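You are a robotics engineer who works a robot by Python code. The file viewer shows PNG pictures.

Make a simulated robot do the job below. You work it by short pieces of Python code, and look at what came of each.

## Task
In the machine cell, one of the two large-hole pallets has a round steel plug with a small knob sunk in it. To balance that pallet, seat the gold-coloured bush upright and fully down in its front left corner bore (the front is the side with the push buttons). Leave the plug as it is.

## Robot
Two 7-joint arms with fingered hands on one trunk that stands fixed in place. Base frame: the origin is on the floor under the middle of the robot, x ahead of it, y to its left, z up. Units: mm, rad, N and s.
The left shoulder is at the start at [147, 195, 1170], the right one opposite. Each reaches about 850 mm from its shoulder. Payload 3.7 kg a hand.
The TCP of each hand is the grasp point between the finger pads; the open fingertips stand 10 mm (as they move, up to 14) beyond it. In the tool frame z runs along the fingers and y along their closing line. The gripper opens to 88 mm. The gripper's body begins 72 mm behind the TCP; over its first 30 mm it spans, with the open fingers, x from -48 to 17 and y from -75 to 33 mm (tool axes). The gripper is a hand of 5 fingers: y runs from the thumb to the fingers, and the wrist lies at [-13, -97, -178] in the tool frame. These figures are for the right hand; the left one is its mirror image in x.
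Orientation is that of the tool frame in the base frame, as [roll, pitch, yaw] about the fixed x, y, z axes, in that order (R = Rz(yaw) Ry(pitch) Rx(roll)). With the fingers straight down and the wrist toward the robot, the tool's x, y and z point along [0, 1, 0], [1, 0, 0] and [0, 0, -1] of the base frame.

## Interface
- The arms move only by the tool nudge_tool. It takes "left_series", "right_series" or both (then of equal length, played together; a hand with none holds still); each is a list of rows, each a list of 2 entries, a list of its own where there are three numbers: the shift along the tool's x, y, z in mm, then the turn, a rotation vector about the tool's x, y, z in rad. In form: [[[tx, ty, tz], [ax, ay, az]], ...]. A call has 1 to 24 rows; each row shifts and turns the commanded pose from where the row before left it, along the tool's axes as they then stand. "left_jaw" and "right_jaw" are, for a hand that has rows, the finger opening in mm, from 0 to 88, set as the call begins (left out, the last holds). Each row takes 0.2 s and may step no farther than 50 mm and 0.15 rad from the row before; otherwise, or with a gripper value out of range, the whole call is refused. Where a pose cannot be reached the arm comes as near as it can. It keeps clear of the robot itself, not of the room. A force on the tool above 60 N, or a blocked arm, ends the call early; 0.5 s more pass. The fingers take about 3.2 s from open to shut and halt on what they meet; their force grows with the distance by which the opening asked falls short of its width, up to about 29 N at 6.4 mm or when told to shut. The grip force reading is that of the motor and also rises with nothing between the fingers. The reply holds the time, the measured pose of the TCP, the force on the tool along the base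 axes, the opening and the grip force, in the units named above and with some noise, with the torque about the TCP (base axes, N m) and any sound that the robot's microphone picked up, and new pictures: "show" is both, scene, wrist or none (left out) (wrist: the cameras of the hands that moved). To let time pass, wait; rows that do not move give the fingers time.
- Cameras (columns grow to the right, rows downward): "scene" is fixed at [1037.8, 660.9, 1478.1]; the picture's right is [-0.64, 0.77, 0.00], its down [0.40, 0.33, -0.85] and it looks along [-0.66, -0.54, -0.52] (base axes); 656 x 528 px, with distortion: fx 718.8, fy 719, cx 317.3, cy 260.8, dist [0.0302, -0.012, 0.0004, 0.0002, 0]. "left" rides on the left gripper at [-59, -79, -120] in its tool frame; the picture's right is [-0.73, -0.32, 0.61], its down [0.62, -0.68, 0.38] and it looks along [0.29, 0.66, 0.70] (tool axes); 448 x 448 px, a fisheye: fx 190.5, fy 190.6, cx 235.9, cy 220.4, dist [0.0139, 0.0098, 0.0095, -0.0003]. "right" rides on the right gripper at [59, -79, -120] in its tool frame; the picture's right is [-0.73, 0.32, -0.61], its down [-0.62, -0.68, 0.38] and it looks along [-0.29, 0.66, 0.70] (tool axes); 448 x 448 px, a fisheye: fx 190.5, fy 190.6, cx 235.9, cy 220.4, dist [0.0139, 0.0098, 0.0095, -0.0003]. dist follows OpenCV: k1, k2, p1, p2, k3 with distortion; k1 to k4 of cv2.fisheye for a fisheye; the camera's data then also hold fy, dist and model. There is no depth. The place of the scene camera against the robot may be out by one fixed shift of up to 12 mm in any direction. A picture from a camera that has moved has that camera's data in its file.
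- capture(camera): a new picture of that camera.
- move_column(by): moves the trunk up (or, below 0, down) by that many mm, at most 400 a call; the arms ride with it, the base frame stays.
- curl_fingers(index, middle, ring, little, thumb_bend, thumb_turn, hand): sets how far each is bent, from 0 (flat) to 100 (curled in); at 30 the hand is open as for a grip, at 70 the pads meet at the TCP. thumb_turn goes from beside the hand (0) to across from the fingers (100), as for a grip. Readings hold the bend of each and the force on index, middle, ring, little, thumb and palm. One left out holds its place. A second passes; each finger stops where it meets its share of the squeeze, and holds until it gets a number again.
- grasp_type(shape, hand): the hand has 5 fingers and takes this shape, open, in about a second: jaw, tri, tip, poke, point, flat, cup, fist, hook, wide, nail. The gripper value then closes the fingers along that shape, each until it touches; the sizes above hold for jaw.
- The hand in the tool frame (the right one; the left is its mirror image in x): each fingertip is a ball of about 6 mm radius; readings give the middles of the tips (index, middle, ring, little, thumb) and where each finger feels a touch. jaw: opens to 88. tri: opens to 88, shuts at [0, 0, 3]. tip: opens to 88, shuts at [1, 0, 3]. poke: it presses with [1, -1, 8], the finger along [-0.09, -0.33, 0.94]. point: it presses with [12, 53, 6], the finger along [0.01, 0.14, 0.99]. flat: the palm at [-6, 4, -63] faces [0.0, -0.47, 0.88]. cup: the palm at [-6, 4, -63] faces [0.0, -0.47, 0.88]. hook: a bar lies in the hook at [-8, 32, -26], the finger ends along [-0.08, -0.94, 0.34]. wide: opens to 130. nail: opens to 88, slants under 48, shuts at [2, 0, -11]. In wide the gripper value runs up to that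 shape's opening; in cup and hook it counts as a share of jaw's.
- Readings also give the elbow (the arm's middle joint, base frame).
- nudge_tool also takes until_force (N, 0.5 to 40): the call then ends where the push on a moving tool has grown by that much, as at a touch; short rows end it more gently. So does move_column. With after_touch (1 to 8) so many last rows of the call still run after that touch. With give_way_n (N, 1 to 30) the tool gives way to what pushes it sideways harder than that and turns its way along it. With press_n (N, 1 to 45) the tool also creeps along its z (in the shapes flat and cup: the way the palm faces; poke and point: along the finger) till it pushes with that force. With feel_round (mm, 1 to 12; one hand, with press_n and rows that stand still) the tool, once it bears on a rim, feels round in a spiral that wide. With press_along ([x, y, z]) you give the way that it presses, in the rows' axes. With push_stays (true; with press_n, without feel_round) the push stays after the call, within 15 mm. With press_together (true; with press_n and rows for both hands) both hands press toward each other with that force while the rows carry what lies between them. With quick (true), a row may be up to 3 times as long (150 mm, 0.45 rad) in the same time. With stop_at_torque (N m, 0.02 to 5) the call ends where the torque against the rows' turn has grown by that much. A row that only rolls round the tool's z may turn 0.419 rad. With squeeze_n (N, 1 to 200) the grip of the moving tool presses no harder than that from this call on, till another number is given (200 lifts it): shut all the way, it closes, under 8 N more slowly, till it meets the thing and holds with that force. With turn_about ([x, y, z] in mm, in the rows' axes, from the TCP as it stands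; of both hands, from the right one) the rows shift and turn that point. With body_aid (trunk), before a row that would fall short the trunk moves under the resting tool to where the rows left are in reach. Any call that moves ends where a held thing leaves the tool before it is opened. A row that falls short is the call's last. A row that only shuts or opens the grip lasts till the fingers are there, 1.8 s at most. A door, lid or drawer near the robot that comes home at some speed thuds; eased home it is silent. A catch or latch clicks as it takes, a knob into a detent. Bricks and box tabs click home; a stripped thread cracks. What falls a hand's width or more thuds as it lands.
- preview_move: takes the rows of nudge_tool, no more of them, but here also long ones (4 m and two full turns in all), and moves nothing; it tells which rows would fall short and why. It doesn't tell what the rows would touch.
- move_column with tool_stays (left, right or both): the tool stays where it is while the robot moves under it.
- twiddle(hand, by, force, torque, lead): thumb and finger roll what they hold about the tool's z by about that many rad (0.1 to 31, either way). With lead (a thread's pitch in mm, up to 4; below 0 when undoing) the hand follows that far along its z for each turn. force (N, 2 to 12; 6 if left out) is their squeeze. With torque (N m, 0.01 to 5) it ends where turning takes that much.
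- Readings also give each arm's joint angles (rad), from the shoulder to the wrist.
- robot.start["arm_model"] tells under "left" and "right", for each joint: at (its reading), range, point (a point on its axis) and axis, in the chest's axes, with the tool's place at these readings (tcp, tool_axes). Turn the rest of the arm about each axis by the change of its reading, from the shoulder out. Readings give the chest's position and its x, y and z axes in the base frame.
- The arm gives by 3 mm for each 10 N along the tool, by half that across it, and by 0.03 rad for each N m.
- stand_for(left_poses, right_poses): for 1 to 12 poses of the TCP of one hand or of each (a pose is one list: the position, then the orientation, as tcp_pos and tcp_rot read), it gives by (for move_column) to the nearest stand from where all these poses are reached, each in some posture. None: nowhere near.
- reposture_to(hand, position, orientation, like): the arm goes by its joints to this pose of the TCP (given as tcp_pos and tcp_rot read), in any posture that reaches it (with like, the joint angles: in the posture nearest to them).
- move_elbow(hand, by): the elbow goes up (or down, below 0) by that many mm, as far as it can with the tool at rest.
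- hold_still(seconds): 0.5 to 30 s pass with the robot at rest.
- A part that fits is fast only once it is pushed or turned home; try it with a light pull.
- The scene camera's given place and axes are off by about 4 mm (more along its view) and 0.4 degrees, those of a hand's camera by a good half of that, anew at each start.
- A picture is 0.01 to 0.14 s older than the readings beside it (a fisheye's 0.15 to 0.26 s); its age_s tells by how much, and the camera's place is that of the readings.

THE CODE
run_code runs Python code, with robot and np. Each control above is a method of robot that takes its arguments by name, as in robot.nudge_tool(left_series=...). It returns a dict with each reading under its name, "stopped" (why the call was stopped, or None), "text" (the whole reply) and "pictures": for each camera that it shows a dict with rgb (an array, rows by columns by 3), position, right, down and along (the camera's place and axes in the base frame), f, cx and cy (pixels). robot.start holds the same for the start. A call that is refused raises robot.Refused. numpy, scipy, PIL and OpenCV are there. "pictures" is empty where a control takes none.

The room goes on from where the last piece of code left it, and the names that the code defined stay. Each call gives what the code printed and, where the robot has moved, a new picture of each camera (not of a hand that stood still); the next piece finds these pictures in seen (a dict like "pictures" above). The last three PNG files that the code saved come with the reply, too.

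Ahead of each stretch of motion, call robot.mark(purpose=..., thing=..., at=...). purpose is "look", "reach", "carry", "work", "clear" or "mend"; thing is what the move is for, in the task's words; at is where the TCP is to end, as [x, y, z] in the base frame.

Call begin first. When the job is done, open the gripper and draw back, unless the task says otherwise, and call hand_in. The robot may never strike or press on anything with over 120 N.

Request:
begin()

```text
The code runs in /workdir/runs/start0.
t: 0.0
left_tcp_pos: [425.3, 426.6, 1143.4]
left_tcp_rot: [3.141, 0.0, 1.573]
left_ft_force: [-0.5, -0.5, -0.2]
left_wrist_torque: [-0.03, 0.02, -0.01]
left_gripper_width: 87.5
left_grip_force: 0.1
left_shape: jaw
left_bend: [30.0, 30.0, 30.0, 30.0, 30.0, 97.0]
left_finger forces: [0.1, 0.0, 0.0, 0.0, 0.1, 0.1]
left_fingertips: [[-4.9, 48.7, 1.7], [10.0, 50.2, 2.9], [22.7, 50.3, -0.4], [36.3, 47.8, -16.1], [-1.0, -50.3, 1.4]]
left_joint angles: [0.342, 1.194, 0.892, 2.217, 1.452, -1.923, 0.36]
left_elbow: [167.2, 513.6, 1066.2]
right_tcp_pos: [539.5, 20.0, 1240.0]
right_tcp_rot: [-3.141, 0.0, 1.571]
right_ft_force: [1.0, 0.3, -0.3]
right_wrist_torque: [-0.01, -0.03, -0.02]
right_gripper_width: 87.8
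right_grip_force: 0.1
right_shape: jaw
right_bend: [30.0, 30.0, 30.0, 30.0, 30.0, 97.0]
right_finger forces: [0.0, 0.1, 0.0, 0.0, 0.0, 0.0]
right_fingertips: [[5.6, 49.1, 1.7], [-9.4, 49.9, 2.4], [-22.2, 49.5, -0.4], [-36.3, 47.4, -16.2], [0.8, -49.3, 1.4]]
right_joint angles: [2.232, 0.311, -1.143, 1.838, -1.792, 1.955, -1.723]
right_elbow: [450.8, -270.7, 1285.9]
trunk travel left (down, up): [-191.0, 224.0]
chest position: [127.3, 0.1, 1176.9]
chest axes: [[0.9454, 0.0004, -0.3258], [-0.0004, 1.0, 0.0], [0.3258, 0.0001, 0.9454]]
at 0 s; pictures: scene, right, left
```

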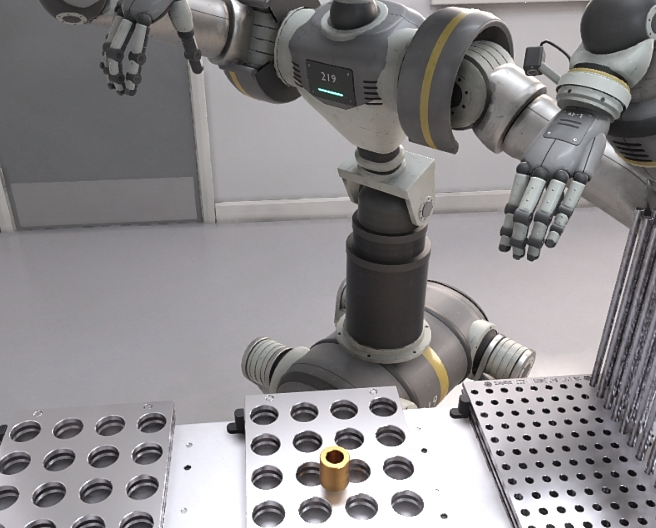

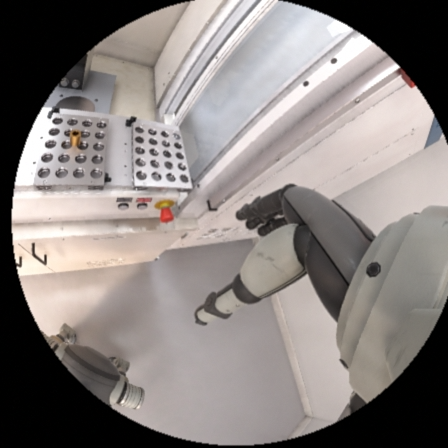

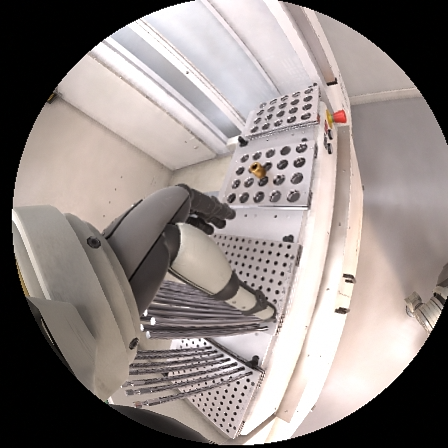

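```python
from PIL import Image
import cv2
s=robot.start
print(s.keys())
for k,p in s['pictures'].items():
    print(k,{a:(b if a!='rgb' else b.shape) for a,b in p.items()})
print(s['arm_model'])
def crop(p,box,sc,name):
    im=Image.fromarray(p['rgb'] if isinstance(p,dict) else p).crop(box)
    im=im.resize((int(im.width*sc),int(im.height*sc)),Image.BICUBIC); im.save(name)
P=s['pictures']
crop(P['scene'],(0,360,656,528),2.4,'a.png')
crop(P['right'],(20,80,220,240),6,'b.png')
crop(P['left'],(200,70,360,250),6,'c.png')
```

```text
dict_keys(['stopped', 'text', 't', 'left_tcp_pos', 'left_tcp_rot', 'left_ft_force', 'left_wrist_torque', 'left_gripper_width', 'left_grip_force', 'left_shape', 'left_bend', 'left_finger forces', 'left_fingertips', 'left_joint angles', 'left_elbow', 'right_tcp_pos', 'right_tcp_rot', 'right_ft_force', 'right_wrist_torque', 'right_gripper_width', 'right_grip_force', 'right_shape', 'right_bend', 'right_finger forces', 'right_fingertips', 'right_joint angles', 'right_elbow', 'trunk travel left (down, up)', 'chest position', 'chest axes', 'pictures', 'arm_model'])
scene {'position': array([1037.8,  660.9, 1478.1]), 'right': array([-0.6383,  0.7698,  0.    ]), 'down': array([ 0.4018,  0.3331, -0.853 ]), 'along': array([-0.6566, -0.5444, -0.5219]), 'f': 718.8, 'cx': 317.3, 'cy': 260.8, 'fy': 719.0, 'dist': array([ 0.0302, -0.012 ,  0.0004,  0.0002,  0.    ]), 'model': 'radial', 'age_s': 0.101, 'rgb': (528, 656, 3)}
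right {'position': array([ 460.4,   80. , 1360.1]), 'right': array([ 0.3222, -0.7264,  0.6072]), 'down': array([-0.6804, -0.6236, -0.3849]), 'along': array([ 0.6582, -0.2891, -0.6951]), 'f': 190.5, 'cx': 235.9, 'cy': 220.4, 'fy': 190.6, 'dist': array([ 0.0139,  0.0098,  0.0095, -0.0003]), 'model': 'fisheye', 'age_s': 0.217, 'rgb': (448, 448, 3)}
left {'position': array([ 346.4,  367.8, 1262.8]), 'right': array([-0.3218, -0.727 , -0.6067]), 'down': array([-0.6823,  0.6222, -0.3837]), 'along': array([ 0.6565,  0.2904, -0.6962]), 'f': 190.5, 'cx': 235.9, 'cy': 220.4, 'fy': 190.6, 'dist': array([ 0.0139,  0.0098,  0.0095, -0.0003]), 'model': 'fisheye', 'age_s': 0.229, 'rgb': (448, 448, 3)}
{'left': {'at': [0.34139, 1.19363, 0.89256, 2.21604, 1.45246, -1.92388, 0.35971], 'range': [[-1.15192, 2.96706], [-0.40143, 2.56563], [-2.56563, 2.56563], [0.03491, 2.51327], [-2.86234, 2.86234], [-2.00713, 2.00713], [-3.00197, 3.00197]], 'point': [[20.0, 125.0, 0.0], [20.0, 195.0, 0.0], [32.3, 287.8, -34.6], [71.5, 513.0, -88.7], [100.8, 508.0, 9.7], [143.6, 439.1, 202.2], [189.2, 439.1, 171.4]], 'axis': [[0.0, -1.0, 0.0], [0.9423, 0.0, 0.3349], [-0.1233, -0.9297, 0.347], [0.9291, -0.231, -0.2889], [-0.2045, 0.33, -0.9215], [-0.1964, -0.9361, -0.2917], [-0.8291, -0.0003, 0.5591]], 'slides': [False, False, False, False, False, False, False], 'tcp': [293.1, 426.5, 65.6], 'tool_axes': [[-0.0004, 1.0, -0.0001], [0.9455, 0.0004, 0.3257], [0.3257, 0.0, -0.9455]]}, 'right': {'at': [2.2328, 0.31102, -1.14337, 1.83853, -1.79228, 1.95477, -1.72264], 'range': [[-1.15192, 2.96706], [-0.40143, 2.56563], [-2.56563, 2.56563], [0.03491, 2.51327], [-2.86234, 2.86234], [-2.00713, 2.00713], [-3.00197, 3.00197]], 'point': [[20.0, -125.0, 0.0], [20.0, -195.0, 0.0], [95.0, -225.6, 58.4], [268.9, -270.9, 209.7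], [267.4, -182.8, 262.6], [218.9, 8.7, 330.6], [264.5, 8.7, 299.8]], 'axis': [[0.0, -1.0, 0.0], [0.6147, 0.0, -0.7888], [0.7509, -0.3061, 0.5852], [-0.6594, -0.3946, 0.6399], [-0.2325, 0.9165, 0.3256], [-0.5526, 0.151, -0.8197], [0.8292, 0.0002, -0.5589]], 'slides': [False, False, False, False, False, False, False], 'tcp': [368.4, 21.3, 194.0], 'tool_axes': [[-0.0003, 1.0, -0.0001], [0.9454, 0.0003, 0.3258], [0.3258, 0.0, -0.9454]]}}
at 0 s; pictures: a.png, b.png, c.png
```

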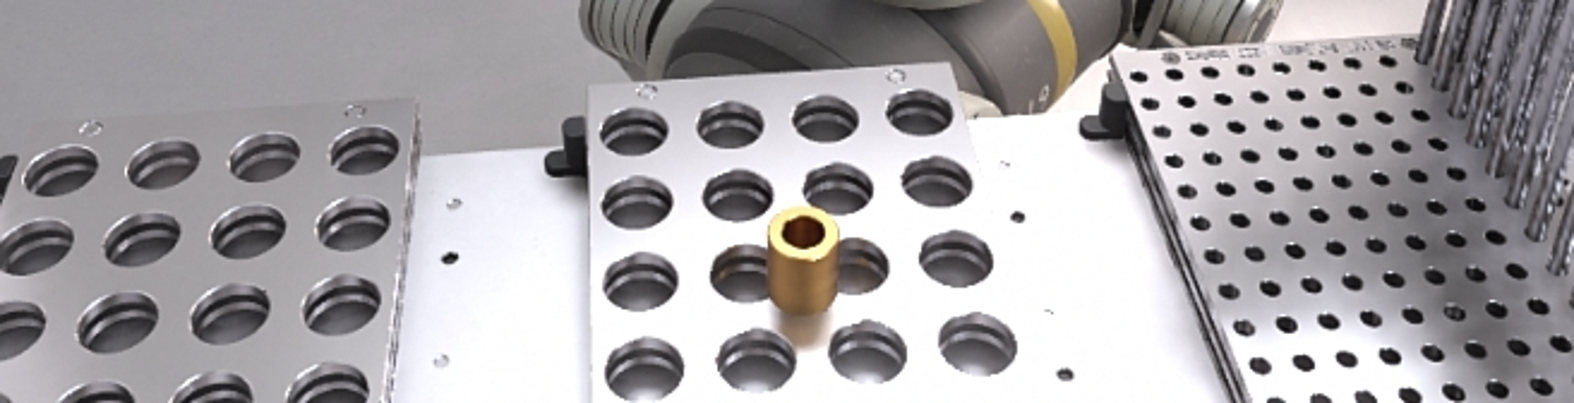

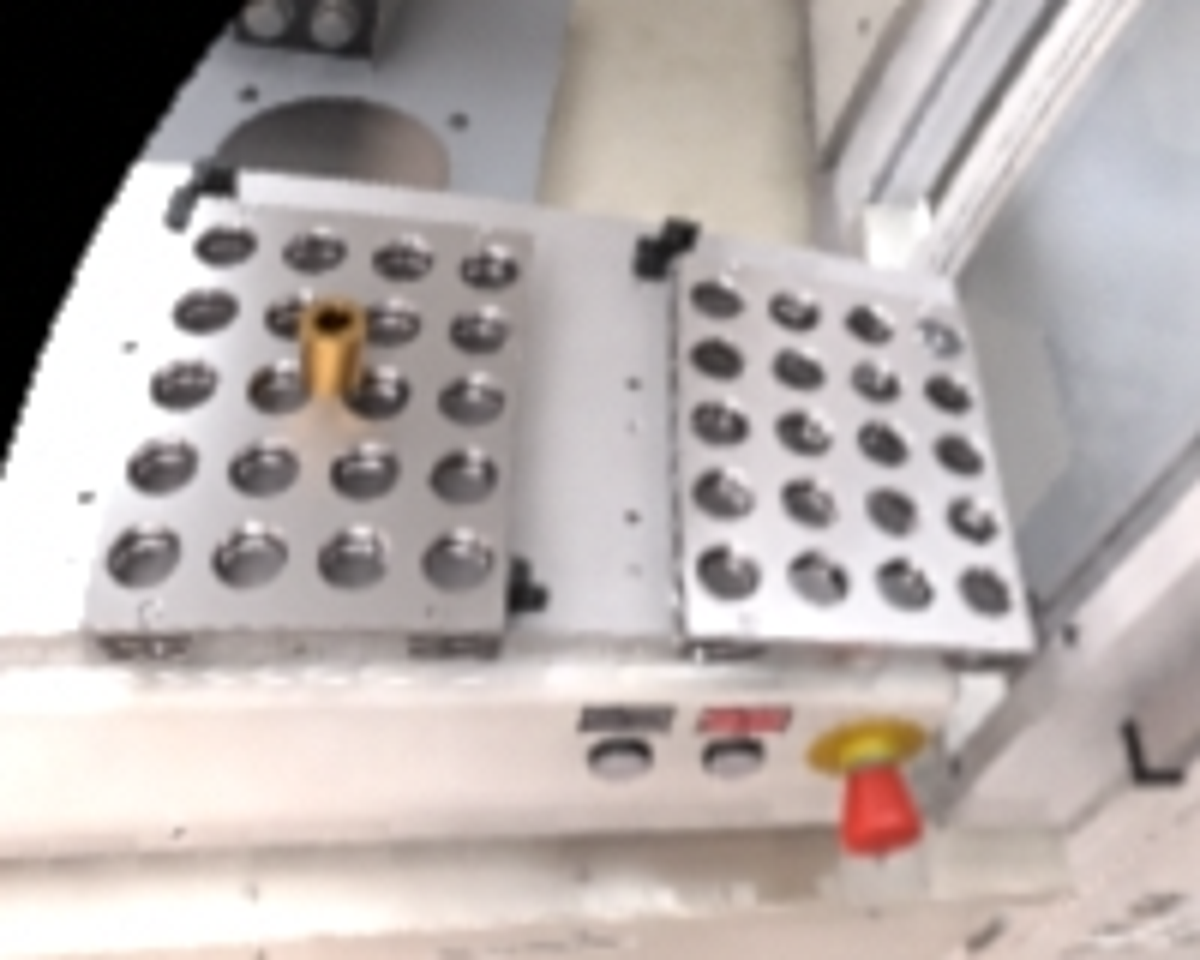

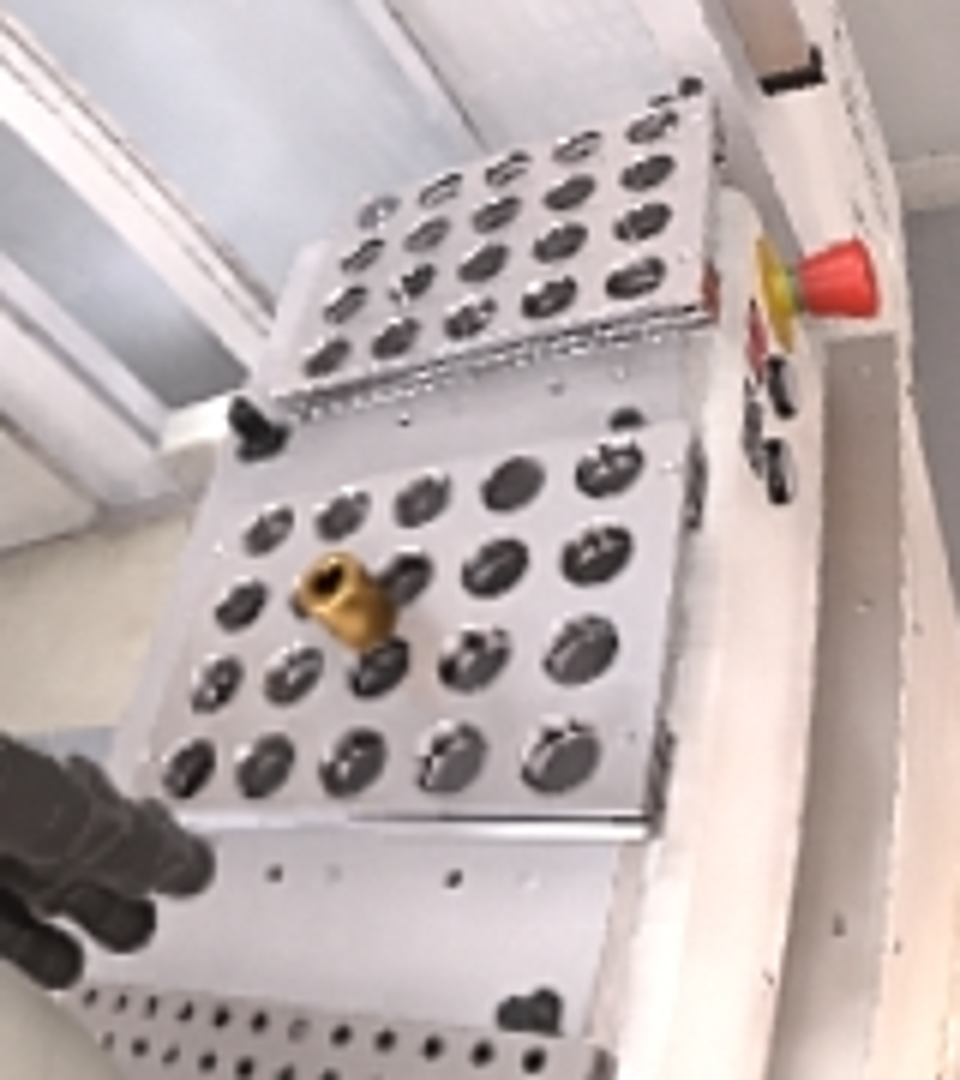

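```python
from scipy.spatial.transform import Rotation as Ro
from scipy.optimize import least_squares
def camR(p): return np.array([p['right'],p['down'],p['along']]).T
def Kof(p): return np.array([[p['f'],0,p['cx']],[0,p['fy'],p['cy']],[0,0,1.]])
def ray(p,uv):
    uv=np.array(uv,float).reshape(-1,1,2)
    if p['model']=='fisheye':
        x=(uv[:,0,0]-p['cx'])/p['f']; y=(uv[:,0,1]-p['cy'])/p['fy']
        td=np.hypot(x,y); t=td.copy(); k=p['dist']
        for _ in range(30):
            t=td/(1+k[0]*t**2+k[1]*t**4+k[2]*t**6+k[3]*t**8)*0.5+t*0.5
        d=np.c_[np.sin(t)*x/td,np.sin(t)*y/td,np.cos(t)]
    else:
        n=cv2.undistortPoints(uv,Kof(p),p['dist']).reshape(-1,2)
        d=np.c_[n,np.ones(len(n))]; d/=np.linalg.norm(d,axis=1)[:,None]
    return (d@camR(p).T).squeeze()
def proj(p,X):
    X=np.array(X,float).reshape(-1,3); c=(X-p['position'])@camR(p); k=p['dist']
    if p['model']=='fisheye':
        r=np.hypot(c[:,0],c[:,1]); t=np.arctan2(r,c[:,2])
        td=t*(1+k[0]*t**2+k[1]*t**4+k[2]*t**6+k[3]*t**8)
        return np.c_[p['cx']+p['f']*td*c[:,0]/r,p['cy']+p['fy']*td*c[:,1]/r].squeeze()
    return cv2.projectPoints(c,np.zeros(3),np.zeros(3),Kof(p),k)[0].squeeze()
def tri(obs):
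    A=np.zeros((3,3));b=np.zeros(3)
    for p,uv in obs:
        d=ray(p,uv);M=np.eye(3)-np.outer(d,d);A+=M;b+=M@p['position']
    X=np.linalg.solve(A,b)
    return X,[np.round(proj(p,X)-uv,1) for p,uv in obs]
def onz(p,uv,z):
    d=ray(p,uv); return p['position']+d*((z-p['position'][2])/d[...,2])[...,None]
S=lambda x,y:((x+.5)/2.4-.5,360+(y+.5)/2.4-.5)
Rr=lambda x,y:(20+(x+.5)/6-.5,80+(y+.5)/6-.5)
L=lambda x,y:(200+(x+.5)/6-.5,70+(y+.5)/6-.5)
pts={'target':(S(365,149),Rr(728,572),L(636,277)),
'Rpal FR':(S(61,170),Rr(985,590),L(652,125)),
'M FL':(S(919,112),Rr(144,557),L(562,757)),
'M FR':(S(634,131),Rr(459,562),L(609,469)),
'M r4 L':(S(978,343),Rr(205,311),L(265,765)),
'M r4 R':(S(645,369),Rr(479,329),L(342,514)),
'R r3 L':(S(342,305),Rr(719,423),L(469,318)),
'bush top':(S(803,232),Rr(332,319),L(328,580))}
for k,(a,b,c) in pts.items():
    X,e=tri([(P['scene'],a),(P['right'],b),(P['left'],c)]); print(k,X.round(1),e)
crop(P['right'],(150,115,200,165),16,'a.png')
crop(P['left'],(240,85,290,135),16,'b.png')
crop(P['scene'],(295,430,375,510),12,'c.png')
```

```text
target [738.1 197.5 970.1] [array([-1.5, -0.9]), array([-0.2, -0.4]), array([0.2, 0.6])]
Rpal FR [823.7 112.2 970.8] [array([-1.2, -1.2]), array([-0. , -0.4]), array([0.3, 0.6])]
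M FL [573.4 361.5 969. ] [array([-0.6, -0.4]), array([ 0.1, -0.3]), array([0.1, 0.5])]
M FR [659.7 275.9 969.4] [array([-1.3, -0.4]), array([-0.2, -0.6]), array([0.4, 0.5])]
M r4 L [660.1 448.1 970.5] [array([-1.2, -0.4]), array([ 0. , -0.3]), array([0. , 0.6])]
M r4 R [745.7 362.7 971.1] [array([-1.4, -0.9]), array([ 0.1, -0.1]), array([-0.1,  0.6])]
R r3 L [795.8 255.5 970.2] [array([-1.5, -0.8]), array([-0.1, -0.5]), array([0.3, 0.5])]
bush top [ 680.9  383.4 1000.3] [array([-0.9, -0.6]), array([ 0.1, -0.2]), array([-0. ,  0.5])]
at 0 s; pictures: a.png, b.png, c.png
```

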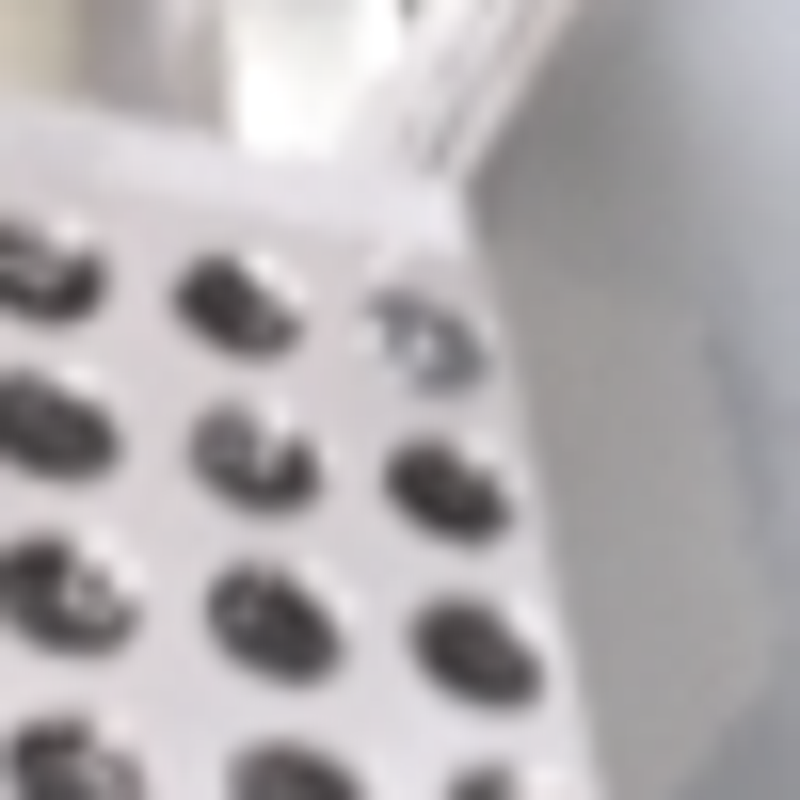

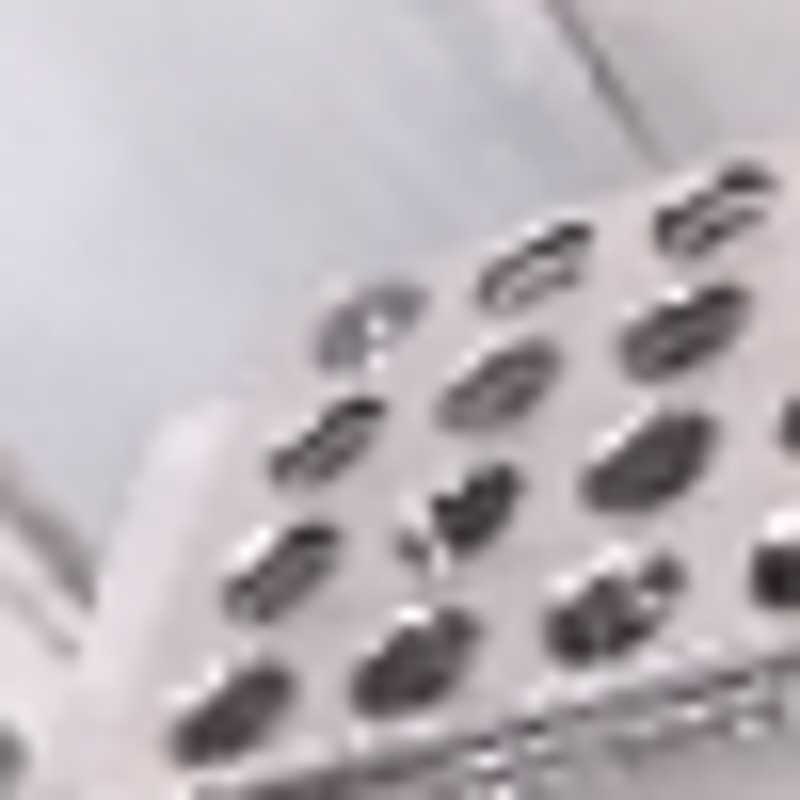

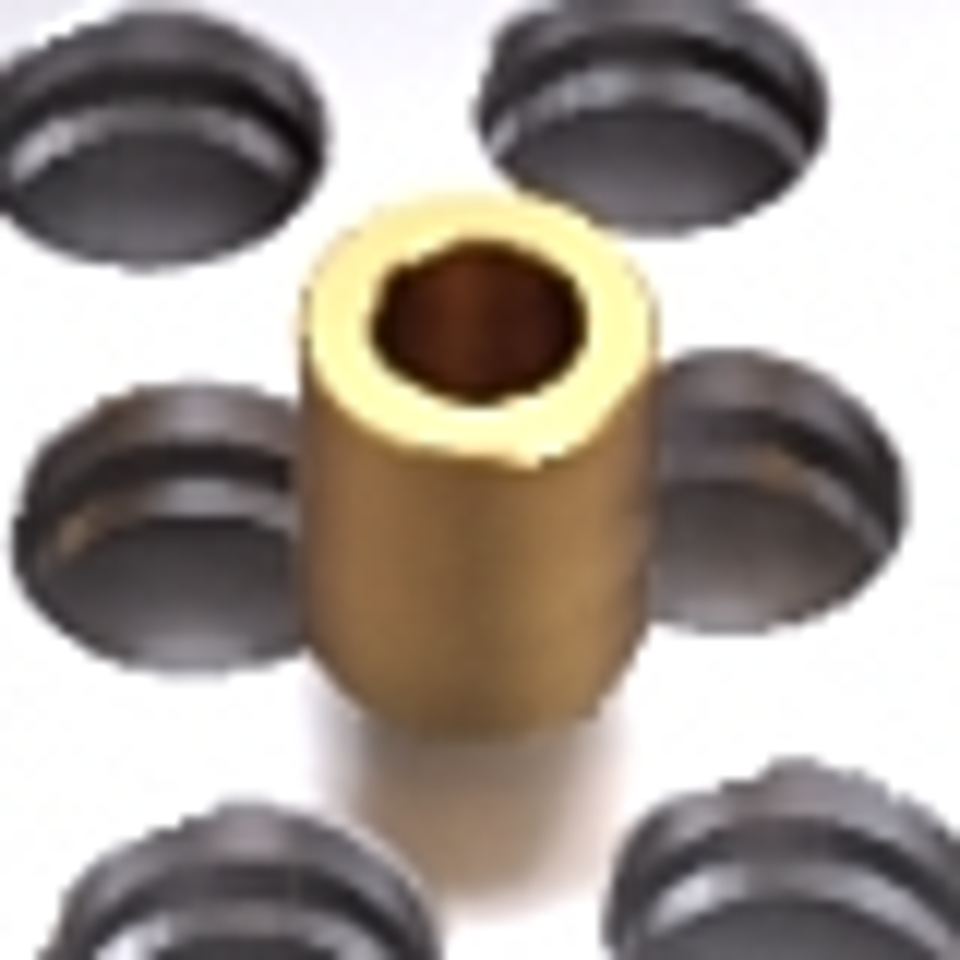

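```python
def grab(cam,n=6):
    ps=[robot.capture(camera=cam)['pictures'][cam] for _ in range(n)]
    p=dict(ps[-1]); p['flt']=np.mean([q['rgb'].astype(float) for q in ps],0); p['rgb']=p['flt'].round().astype(np.uint8)
    for k in ('position','right','down','along'): p[k]=np.mean([q[k] for q in ps],0)
    return p
A0={c:grab(c,5) for c in ('scene','left','right')}
for c in A0: print(c,A0[c]['position'],A0[c]['along'])
crop(A0['scene'],(115,395,195,475),12,'a.png')
crop(A0['left'],(0,0,448,448),2.5,'b.png')
crop(A0['right'],(0,0,448,448),2.5,'c.png')
```

```text
scene [1037.8  660.9 1478.1] [-0.6566 -0.5444 -0.5219]
left [ 346.4  367.8 1262.8] [ 0.6565  0.2904 -0.6962]
right [ 460.4   80.  1360.1] [ 0.6582 -0.2891 -0.6951]
at 0 s; pictures: a.png, b.png, c.png
```

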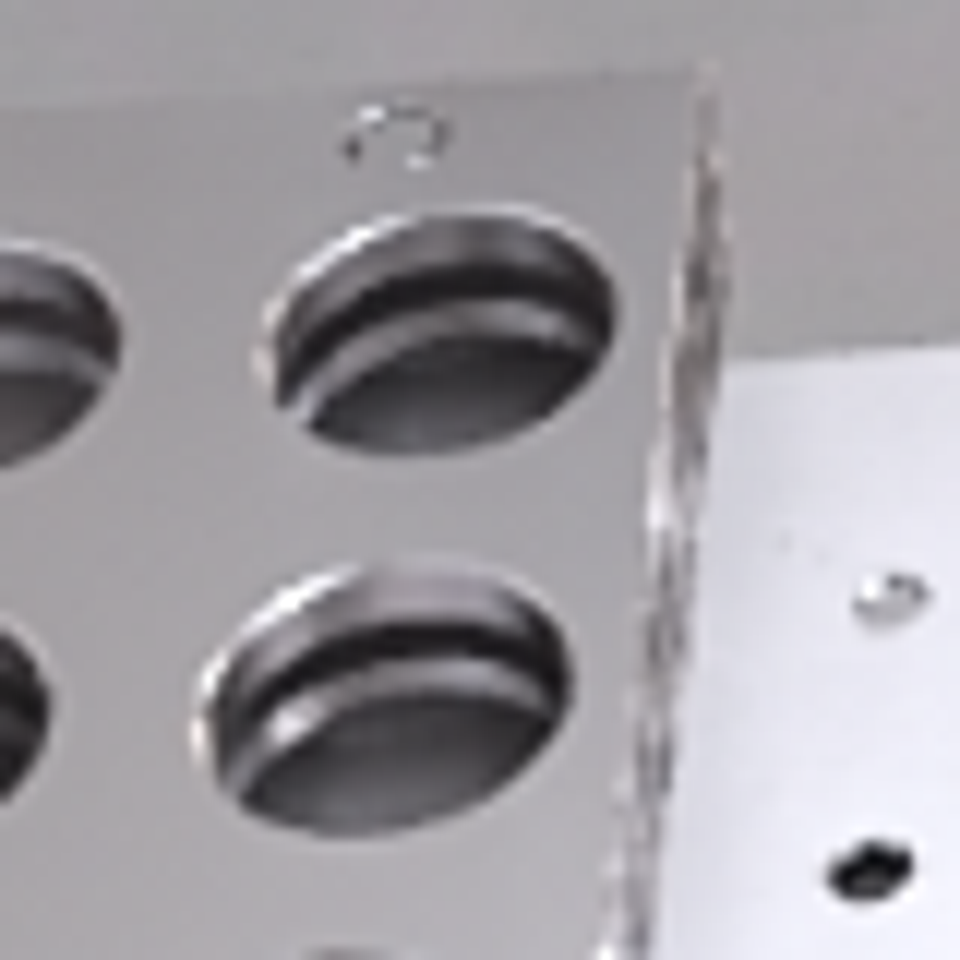

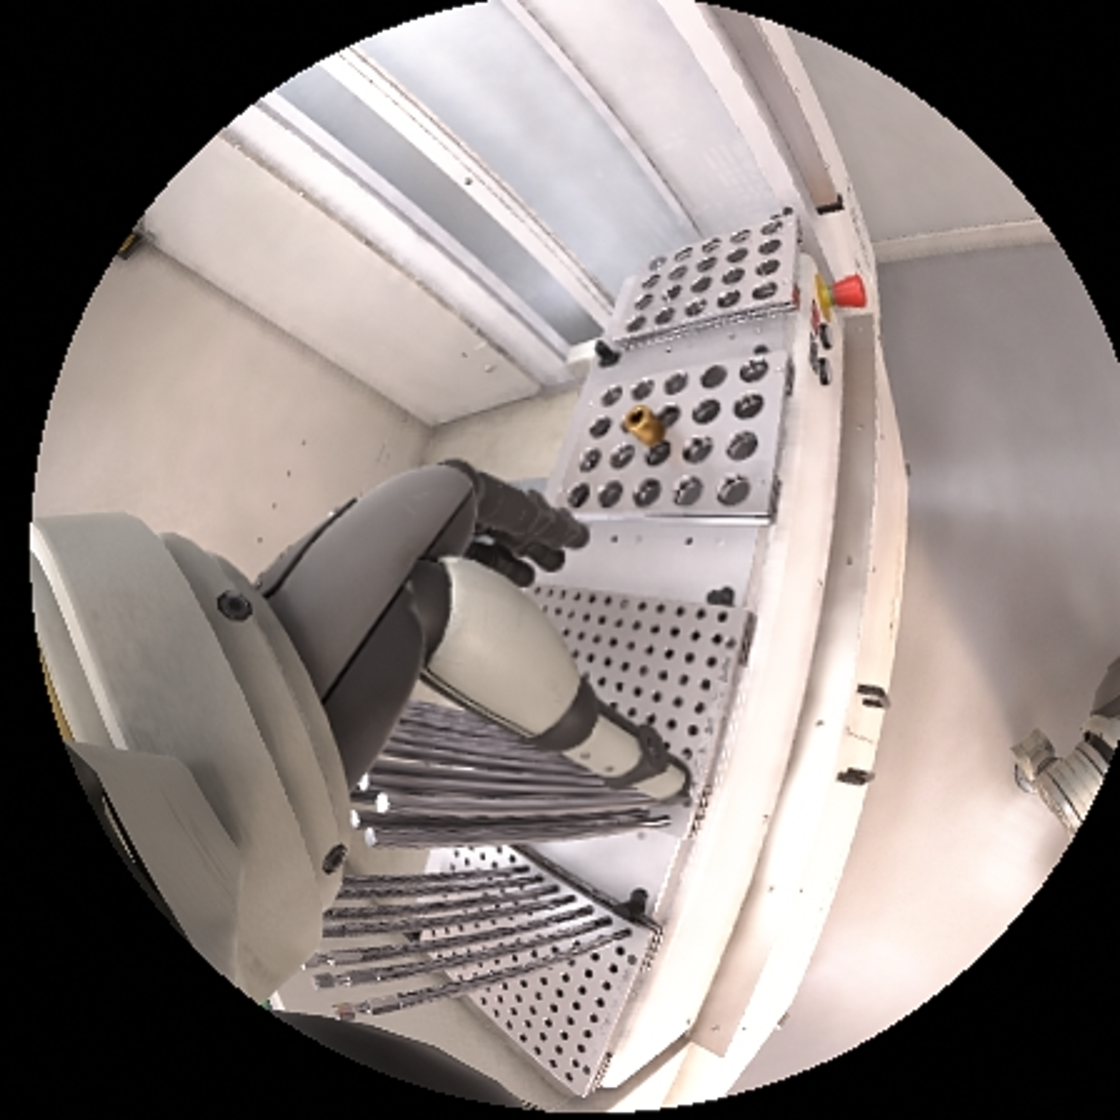

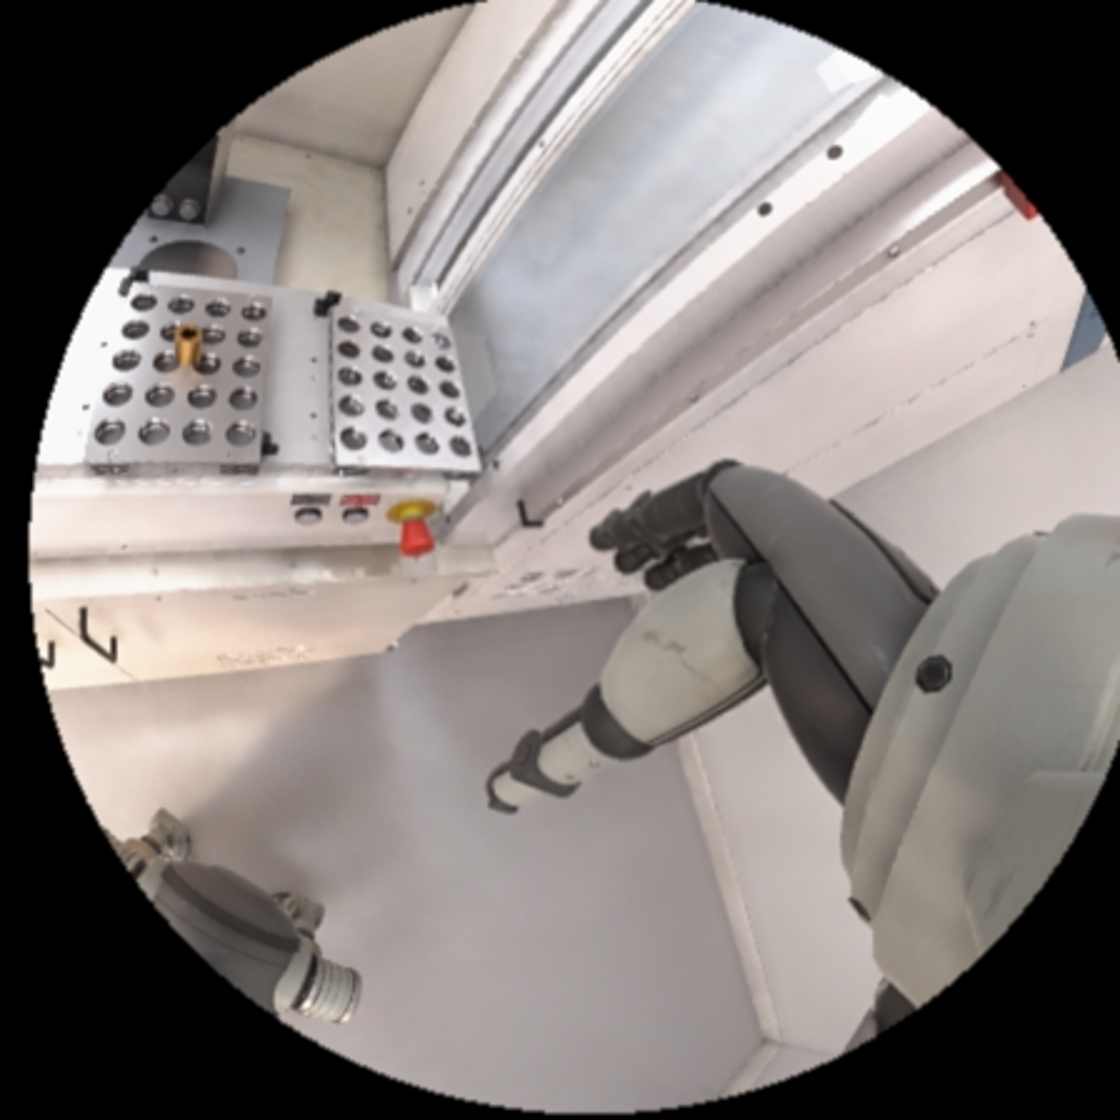

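```python
sc=A0['scene']
T=lambda x,y:(115+(x+.5)/12-.5,395+(y+.5)/12-.5)
B=lambda x,y:(295+(x+.5)/12-.5,430+(y+.5)/12-.5)
def circ(Q):
    A=np.c_[2*Q[:,:2],np.ones(len(Q))];c=np.linalg.lstsq(A,(Q[:,:2]**2).sum(1),rcond=None)[0];r=np.sqrt(c[2]+c[0]**2+c[1]**2)
    return c[:2],r,(np.linalg.norm(Q[:,:2]-c[:2],axis=1)-r).round(2)
rim=[T(*a) for a in [(274,360),(310,280),(380,232),(470,212),(560,228),(617,305),(590,380),(520,432),(410,457),(315,435)]]
c,r,e=circ(onz(sc,rim,970));print('rim',c,r,e)
low=[T(*a) for a in [(310,428),(370,362),(450,335),(520,336),(595,360)]]
for z in (960,958,957,956,955): print(z,(np.linalg.norm(onz(sc,low,z)[:,:2]-c,axis=1)).round(1))
top=[B(*a) for a in [(300,325),(345,230),(470,185),(590,215),(660,320),(615,415),(490,463),(360,425)]]
cb,rb,e=circ(onz(sc,top,1000.3));print('bush top',cb,rb,e)
print('inner',circ(onz(sc,[B(*a) for a in [(368,322),(400,265),(480,238),(560,262),(590,320),(555,380),(480,403),(400,380)]],1000.3)))
bot=[B(*a) for a in [(305,650),(360,708),(480,745),(590,712),(645,645)]]
for z in (972,971,970,969,968): print(z,(np.linalg.norm(onz(sc,bot,z)[:,:2]-cb,axis=1)).round(1))
# table holes
print('table',tri([(sc,S(450,257)),(A0['right'],Rr(631,516)),(A0['left'],L(556,387))]))
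print('table',tri([(sc,S(1018,216)),(A0['right'],Rr(86,497)),(A0['left'],L(454,878))]))
print('table',tri([(sc,S(1065,374)),(A0['right'],Rr(129,346)),(A0['left'],L(275,874))]))
print('rod bases',onz(sc,[(593,385),(612,410),(630,442),(650,472)],970).round())
print('rod bases L',onz(A0['left'],np.array([(665,820),(625,932),(525,868)])/2.5,970).round())
for z in (1150,1170,1190,1210): print(z,onz(sc,(640,210),z).round(),onz(A0['left'],np.array([(370,836),(382,801)])/2.5,z).round())
print('frame',onz(A0['right'],np.array([(485,465),(440,310)])/2.5,960).round())
```

```text
rim [738.39671291 199.9451947 ] 14.023549168084307 [-0.23 -0.14  0.1   0.11  0.08 -0.16 -0.04 -0.01  0.05  0.23]
960 [12.3 11.2 10.4 10.4 12.1]
958 [13.  13.1 12.6 12.2 13. ]
957 [13.5 14.  13.7 13.2 13.6]
956 [14.  15.  14.7 14.1 14.2]
955 [14.6 16.  15.8 15.1 14.8]
bush top [680.74811775 384.53768244] 13.316275747991575 [-0.12 -0.05  0.1   0.08 -0.09 -0.15  0.21  0.02]
inner (array([680.67589929, 384.44537438]), np.float64(8.07911045366298), array([ 0.1 , -0.23, -0.07,  0.21,  0.04, -0.17, -0.09,  0.2 ]))
972 [14.  14.1 14.5 14.1 13.6]
971 [13.6 13.4 13.6 13.4 13.3]
970 [13.4 12.8 12.8 12.8 13.1]
969 [13.1 12.1 11.9 12.2 13. ]
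968 [12.9 11.5 11.  11.6 12.9]
table (array([742.65930821, 253.12124596, 948.83548223]), [array([-0.7, -0.5]), array([ 0.1, -0.5]), array([0.4, 0.5])])
table (array([578.72543363, 416.11554429, 948.54085415]), [array([-0.5, -0.5]), array([ 0.3, -0.3]), array([0. , 0.6])])
table (array([634.57875087, 472.226362  , 948.66000624]), [array([-0.3, -0.3]), array([ 0.2, -0.2]), array([0. , 0.3])])
rod bases [[406. 514. 970.]
 [431. 543. 970.]
 [463. 572. 970.]
 [489. 599. 970.]]
rod bases L [[393. 523. 970.]
 [331. 586. 970.]
 [403. 658. 970.]]
1150 [ 349.  502. 1150.] [[ 407.  573. 1150.]
 [ 419.  558. 1150.]]
1170 [ 391.  511. 1170.] [[ 396.  537. 1170.]
 [ 406.  524. 1170.]]
1190 [ 433.  521. 1190.] [[ 385.  500. 1190.]
 [ 393.  490. 1190.]]
1210 [ 475.  531. 1210.] [[ 375.  464. 1210.]
 [ 380.  457. 1210.]]
frame [[ 835.   75.  960.]
 [1000.  268.  960.]]
at 0 s; pictures: none, as the robot has not moved
```

```python
AM=s['arm_model']['left']
def fk(q,st):
    C=np.array(st['chest axes']).T; c0=np.array(st['chest position'])
    R=np.eye(3);t=np.zeros(3);pts=[];axs=[]
    for i in range(7):
        a=np.array(AM['axis'][i]);p=np.array(AM['point'][i])
        pts.append(R@p+t);axs.append(R@a)
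        Ri=Ro.from_rotvec(a/np.linalg.norm(a)*(q[i]-AM['at'][i])).as_matrix()
        t=R@(p-Ri@p)+t;R=R@Ri
    tcp=R@np.array(AM['tcp'])+t;Rt=R@np.array(AM['tool_axes']).T
    return C@tcp+c0,C@Rt,np.array(pts)@C.T+c0,np.array(axs)@C.T
def Rdown(yaw): return Ro.from_euler('xyz',[np.pi,0,np.pi/2+yaw]).as_matrix()
def pose(st): return np.array(st['left_tcp_pos'],float),Ro.from_euler('xyz',st['left_tcp_rot']).as_matrix()
def rows_from(p0,R0,poses):
    rows=[]
    for p,R in poses:
        rows.append([(R0.T@(p-p0)).tolist(),Ro.from_matrix(R0.T@R).as_rotvec().tolist()]);p0,R0=p,R
    return rows
def bez(ctrl,R0,R1,n,ease=True):
    ctrl=np.array(ctrl,float);rv=Ro.from_matrix(R0.T@R1).as_rotvec();out=[]
    for i in range(1,n+1):
        u=i/n; u=(u*u*(3-2*u)*0.7+0.3*u) if ease else u
        c=ctrl.copy()
        while len(c)>1:c=c[:-1]*(1-u)+c[1:]*u
        out.append((c[0],R0@Ro.from_rotvec(rv*u).as_matrix()))
    return out
def simik(st,poses):
    q=np.array(st['left_joint angles'],float);o=[]
    for p,R in poses:
        for _ in range(30):
            t,Rt,pt,ax=fk(q,st)
            e=np.r_[(p-t)/1000,Ro.from_matrix(R@Rt.T).as_rotvec()]
            J=np.vstack([np.cross(ax,(t-pt)/1000).T,ax.T])
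            q+=0.3*np.linalg.pinv(J)@e
        o.append((q.copy(),pt[3],pt[5]))
    return o
p0,R0=pose(s)
print(fk(s['left_joint angles'],s)[2].round())
for yaw in (0,0.4,0.785):
    ps=bez([p0,[560,360,1140],[681,383,1110],[681,383,1050]],R0,Rdown(yaw),12)+bez([[681,383,1050],[681,383,997]],Rdown(yaw),Rdown(yaw),2)+bez([[681,383,997],[738,198,980]],Rdown(yaw),Rdown(yaw),6)
    o=simik(s,ps);print('yaw',yaw)
    for i in (3,6,9,11,13,19):print(o[i][0].round(2),o[i][1].round(),o[i][2].round())
    print(robot.preview_move(left_series=rows_from(p0,R0,ps)))
```

```text
[[ 146.  125. 1170.]
 [ 146.  195. 1170.]
 [ 146.  288. 1134.]
 [ 166.  513. 1070.]
 [ 226.  508. 1153.]
 [ 329.  439. 1321.]
 [ 362.  439. 1277.]]
yaw 0
[ 0.27  1.64  0.48  2.05  1.51 -1.34  0.53] [ 175.  526. 1205.] [ 436.  402. 1312.]
[-0.15  2.02  0.52  1.78  1.65 -0.9   0.53] [ 243.  488. 1300.] [ 536.  392. 1284.]
[-0.36  2.13  0.55  1.63  1.69 -0.76  0.49] [ 286.  469. 1300.] [ 580.  395. 1245.]
[-0.4   2.13  0.55  1.62  1.67 -0.71  0.51] [ 292.  468. 1296.] [ 584.  396. 1228.]
[-0.49  2.14  0.51  1.64  1.58 -0.6   0.6 ] [ 304.  468. 1282.] [ 584.  396. 1175.]
[-0.69  2.6   0.64  1.57  1.43 -0.6   1.14] [ 409.  352. 1304.] [ 641.  211. 1158.]
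{'stopped': None, 'text': 'every row is in reach\nleft fingertips at the last pose, as now bent (base frame): [[787.0, 192.0, 977.0], [788.0, 206.0, 976.0], [788.0, 220.0, 979.0], [787.0, 233.0, 995.0], [688.0, 197.0, 978.0]]', 'every row is in reach': '', 'left fingertips at the last pose, as now bent (base frame)': [[787.0, 192.0, 977.0], [788.0, 206.0, 976.0], [788.0, 220.0, 979.0], [787.0, 233.0, 995.0], [688.0, 197.0, 978.0]], 'pictures': {}}
yaw 0.4
[ 0.25  1.66  0.49  2.08  1.45 -1.36  0.67] [ 176.  525. 1213.] [ 436.  391. 1312.]
[-0.15  2.07  0.52  1.82  1.5  -0.99  0.89] [ 249.  481. 1310.] [ 535.  368. 1284.]
[-0.35  2.2   0.53  1.68  1.46 -0.89  1.05] [ 297.  455. 1316.] [ 582.  360. 1245.]
[-0.39  2.22  0.52  1.68  1.42 -0.87  1.13] [ 306.  452. 1313.] [ 587.  357. 1228.]
[-0.49  2.22  0.5   1.69  1.3  -0.79  1.25] [ 319.  452. 1296.] [ 587.  357. 1175.]
[-0.72  2.67  0.69  1.56  1.35 -0.88  1.58] [ 422.  330. 1303.] [ 644.  172. 1158.]
{'stopped': None, 'text': 'every row is in reach\nleft fingertips at the last pose, as now bent (base frame): [[785.0, 212.0, 977.0], [781.0, 225.0, 976.0], [775.0, 238.0, 979.0], [769.0, 249.0, 995.0], [692.0, 178.0, 978.0]]', 'every row is in reach': '', 'left fingertips at the last pose, as now bent (base frame)': [[785.0, 212.0, 977.0], [781.0, 225.0, 976.0], [775.0, 238.0, 979.0], [769.0, 249.0, 995.0], [692.0, 178.0, 978.0]], 'pictures': {}}
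yaw 0.785
[ 0.23  1.69  0.49  2.1   1.41 -1.39  0.81] [ 178.  524. 1222.] [ 436.  380. 1312.]
[-0.18  2.12  0.53  1.83  1.42 -1.1   1.18] [ 261.  470. 1321.] [ 541.  346. 1284.]
[-0.39  2.29  0.55  1.67  1.41 -1.07  1.44] [ 317.  435. 1327.] [ 595.  329. 1245.]
[-0.43  2.32  0.54  1.65  1.39 -1.08  1.54] [ 330.  428. 1324.] [ 604.  323. 1228.]
[-0.53  2.32  0.52  1.67  1.3  -1.01  1.65] [ 344.  428. 1306.] [ 604.  323. 1175.]
[-0.75  2.77  0.71  1.46  1.45 -1.11  1.86] [ 437.  299. 1298.] [ 661.  138. 1158.]
{'stopped': None, 'text': 'every row is in reach\nleft fingertips at the last pose, as now bent (base frame): [[777.0, 228.0, 977.0], [768.0, 239.0, 976.0], [758.0, 249.0, 979.0], [747.0, 257.0, 995.0], [703.0, 162.0, 978.0]]', 'every row is in reach': '', 'left fingertips at the last pose, as now bent (base frame)': [[777.0, 228.0, 977.0], [768.0, 239.0, 976.0], [758.0, 249.0, 979.0], [747.0, 257.0, 995.0], [703.0, 162.0, 978.0]], 'pictures': {}}
at 0 s; pictures: scene
```

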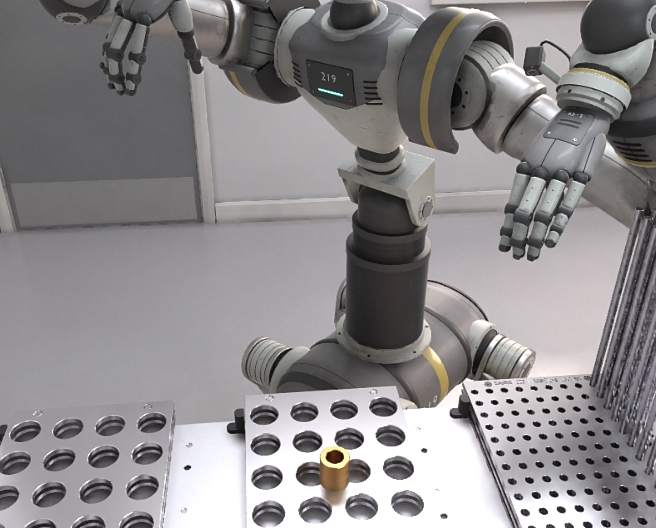

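```python
def brief(r):
    print({k:v for k,v in r.items() if (k.startswith('left') or k in('stopped','t','chest position','sound'))})
    ex=[k for k in r if not k.startswith(('left','right')) and k not in('stopped','text','t','chest position','chest axes','pictures','trunk travel left (down, up)')]
    if ex: print({k:r[k] for k in ex})
cmd=[p0.copy(),R0.copy()]
def go(poses,**kw):
    global cmd,last
    r=robot.nudge_tool(left_series=rows_from(cmd[0],cmd[1],poses),**kw)
    cmd=[np.array(poses[-1][0],float),poses[-1][1]]
    if r['stopped']: cmd=list(pose(r))
    last=r;brief(r);return r
RD=Rdown(0)
robot.mark(purpose='reach',thing='gold-coloured bush',at=[681,381,998])
r=robot.grasp_type(shape='tri',hand='left');brief(r)
r=go(bez([p0,[530,385,1135],[605,381,1095]],R0,RD,9),left_jaw=58)
```

```text
{'stopped': None, 't': 0.9, 'left_tcp_pos': [425.5, 426.4, 1143.4], 'left_tcp_rot': [3.141, 0.0, 1.575], 'left_ft_force': [0.3, 0.7, 0.0], 'left_wrist_torque': [-0.02, 0.01, 0.03], 'left_gripper_width': 86.3, 'left_grip_force': 0.0, 'left_shape': 'tri', 'left_bend': [31.0, 30.0, 92.0, 92.0, 30.0, 97.0], 'left_finger forces': [0.0, 0.0, 0.0, 0.1, 0.0, 0.1], 'left_fingertips': [[-7.1, 49.3, 1.7], [7.2, 50.0, 3.1], [21.2, -6.1, -41.6], [30.2, -8.0, -47.6], [-1.0, -50.3, 1.4]], 'left_joint angles': [0.342, 1.194, 0.892, 2.217, 1.452, -1.923, 0.36], 'left_elbow': [167.2, 513.6, 1066.2], 'chest position': [127.3, 0.0, 1176.9]}
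{'stopped': None, 't': 3.2, 'left_tcp_pos': [605.7, 379.1, 1093.6], 'left_tcp_rot': [3.141, 0.0, 1.573], 'left_ft_force': [0.0, 0.0, -0.4], 'left_wrist_torque': [0.01, -0.01, 0.02], 'left_gripper_width': 57.1, 'left_grip_force': 0.0, 'left_shape': 'tri', 'left_bend': [43.0, 43.0, 95.0, 96.0, 45.0, 99.0], 'left_finger forces': [0.0, 0.1, 0.0, 0.0, 0.0, 0.0], 'left_fingertips': [[-7.3, 35.1, 2.4], [6.8, 34.7, 3.3], [20.4, -5.8, -46.6], [30.1, -7.2, -52.0], [0.4, -34.7, 2.3]], 'left_joint angles': [-0.079, 1.911, 0.499, 1.885, 1.557, -0.969, 0.571], 'left_elbow': [217.9, 505.4, 1273.9], "left joints allow a turn about the tool's z of": [2.967, -2.793], 'chest position': [128.2, -0.2, 1175.4]}
at 3 s; pictures: scene, left
```

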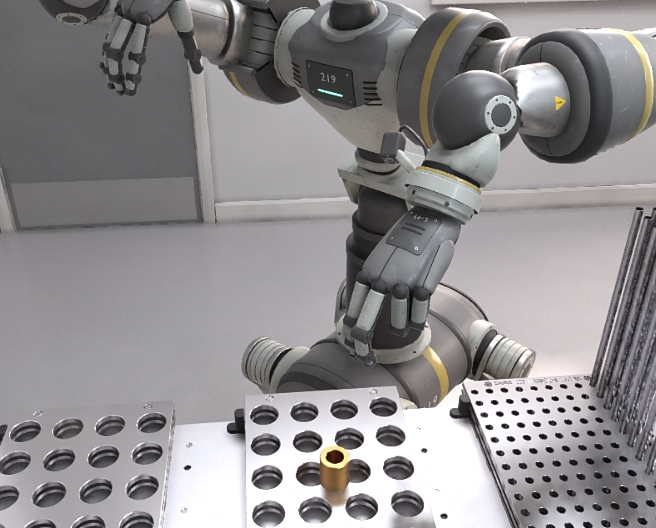

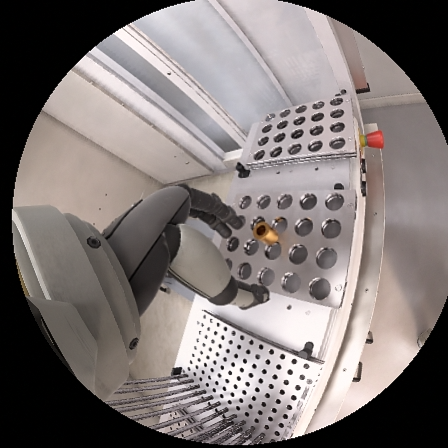

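```python
A1={c:grab(c,4) for c in ('scene','left')}; st1=last
from PIL import ImageDraw
def ring(c,r,z,n=40):
    a=np.linspace(0,2*np.pi,n,endpoint=False);return np.c_[c[0]+r*np.cos(a),c[1]+r*np.sin(a),np.full(n,z)]
def over(p,box,scl,name,sets):
    im=Image.fromarray(p['rgb']).crop(box);im=im.resize((int(im.width*scl),int(im.height*scl)),Image.BICUBIC);d=ImageDraw.Draw(im)
    for X,col in sets:
        for u,v in proj(p,X).reshape(-1,2):
            x=(u-box[0]+.5)*scl-.5;y=(v-box[1]+.5)*scl-.5;d.ellipse((x-1.5,y-1.5,x+1.5,y+1.5),fill=col)
    im.save(name)
ur=np.array([1,-1])/2**.5;ub=np.array([1,1])/2**.5
G=[np.array([573.4,361.5])+40.6*(i*ur+j*ub) for i in range(4) for j in range(5)]+[np.array([738.1,197.5])+40.6*(i*ur+j*ub) for i in range(4) for j in range(5)]
bush=np.array([680.9,383.4])
sets=[(ring(g,14,970,20),'lime') for g in G]+[(ring(bush,13,1000.3),'blue'),(ring(bush,13,970),'red')]
over(A1['left'],(220,180,350,310),8,'a.png',sets)
crop(A1['left'],(230,80,390,180),8,'b.png')
print(A1['left']['position'],A1['left']['along'])
```

```text
[ 526.5  319.8 1214.4] [ 0.6558  0.2889 -0.6974]
at 3 s; pictures: a.png, b.png
```

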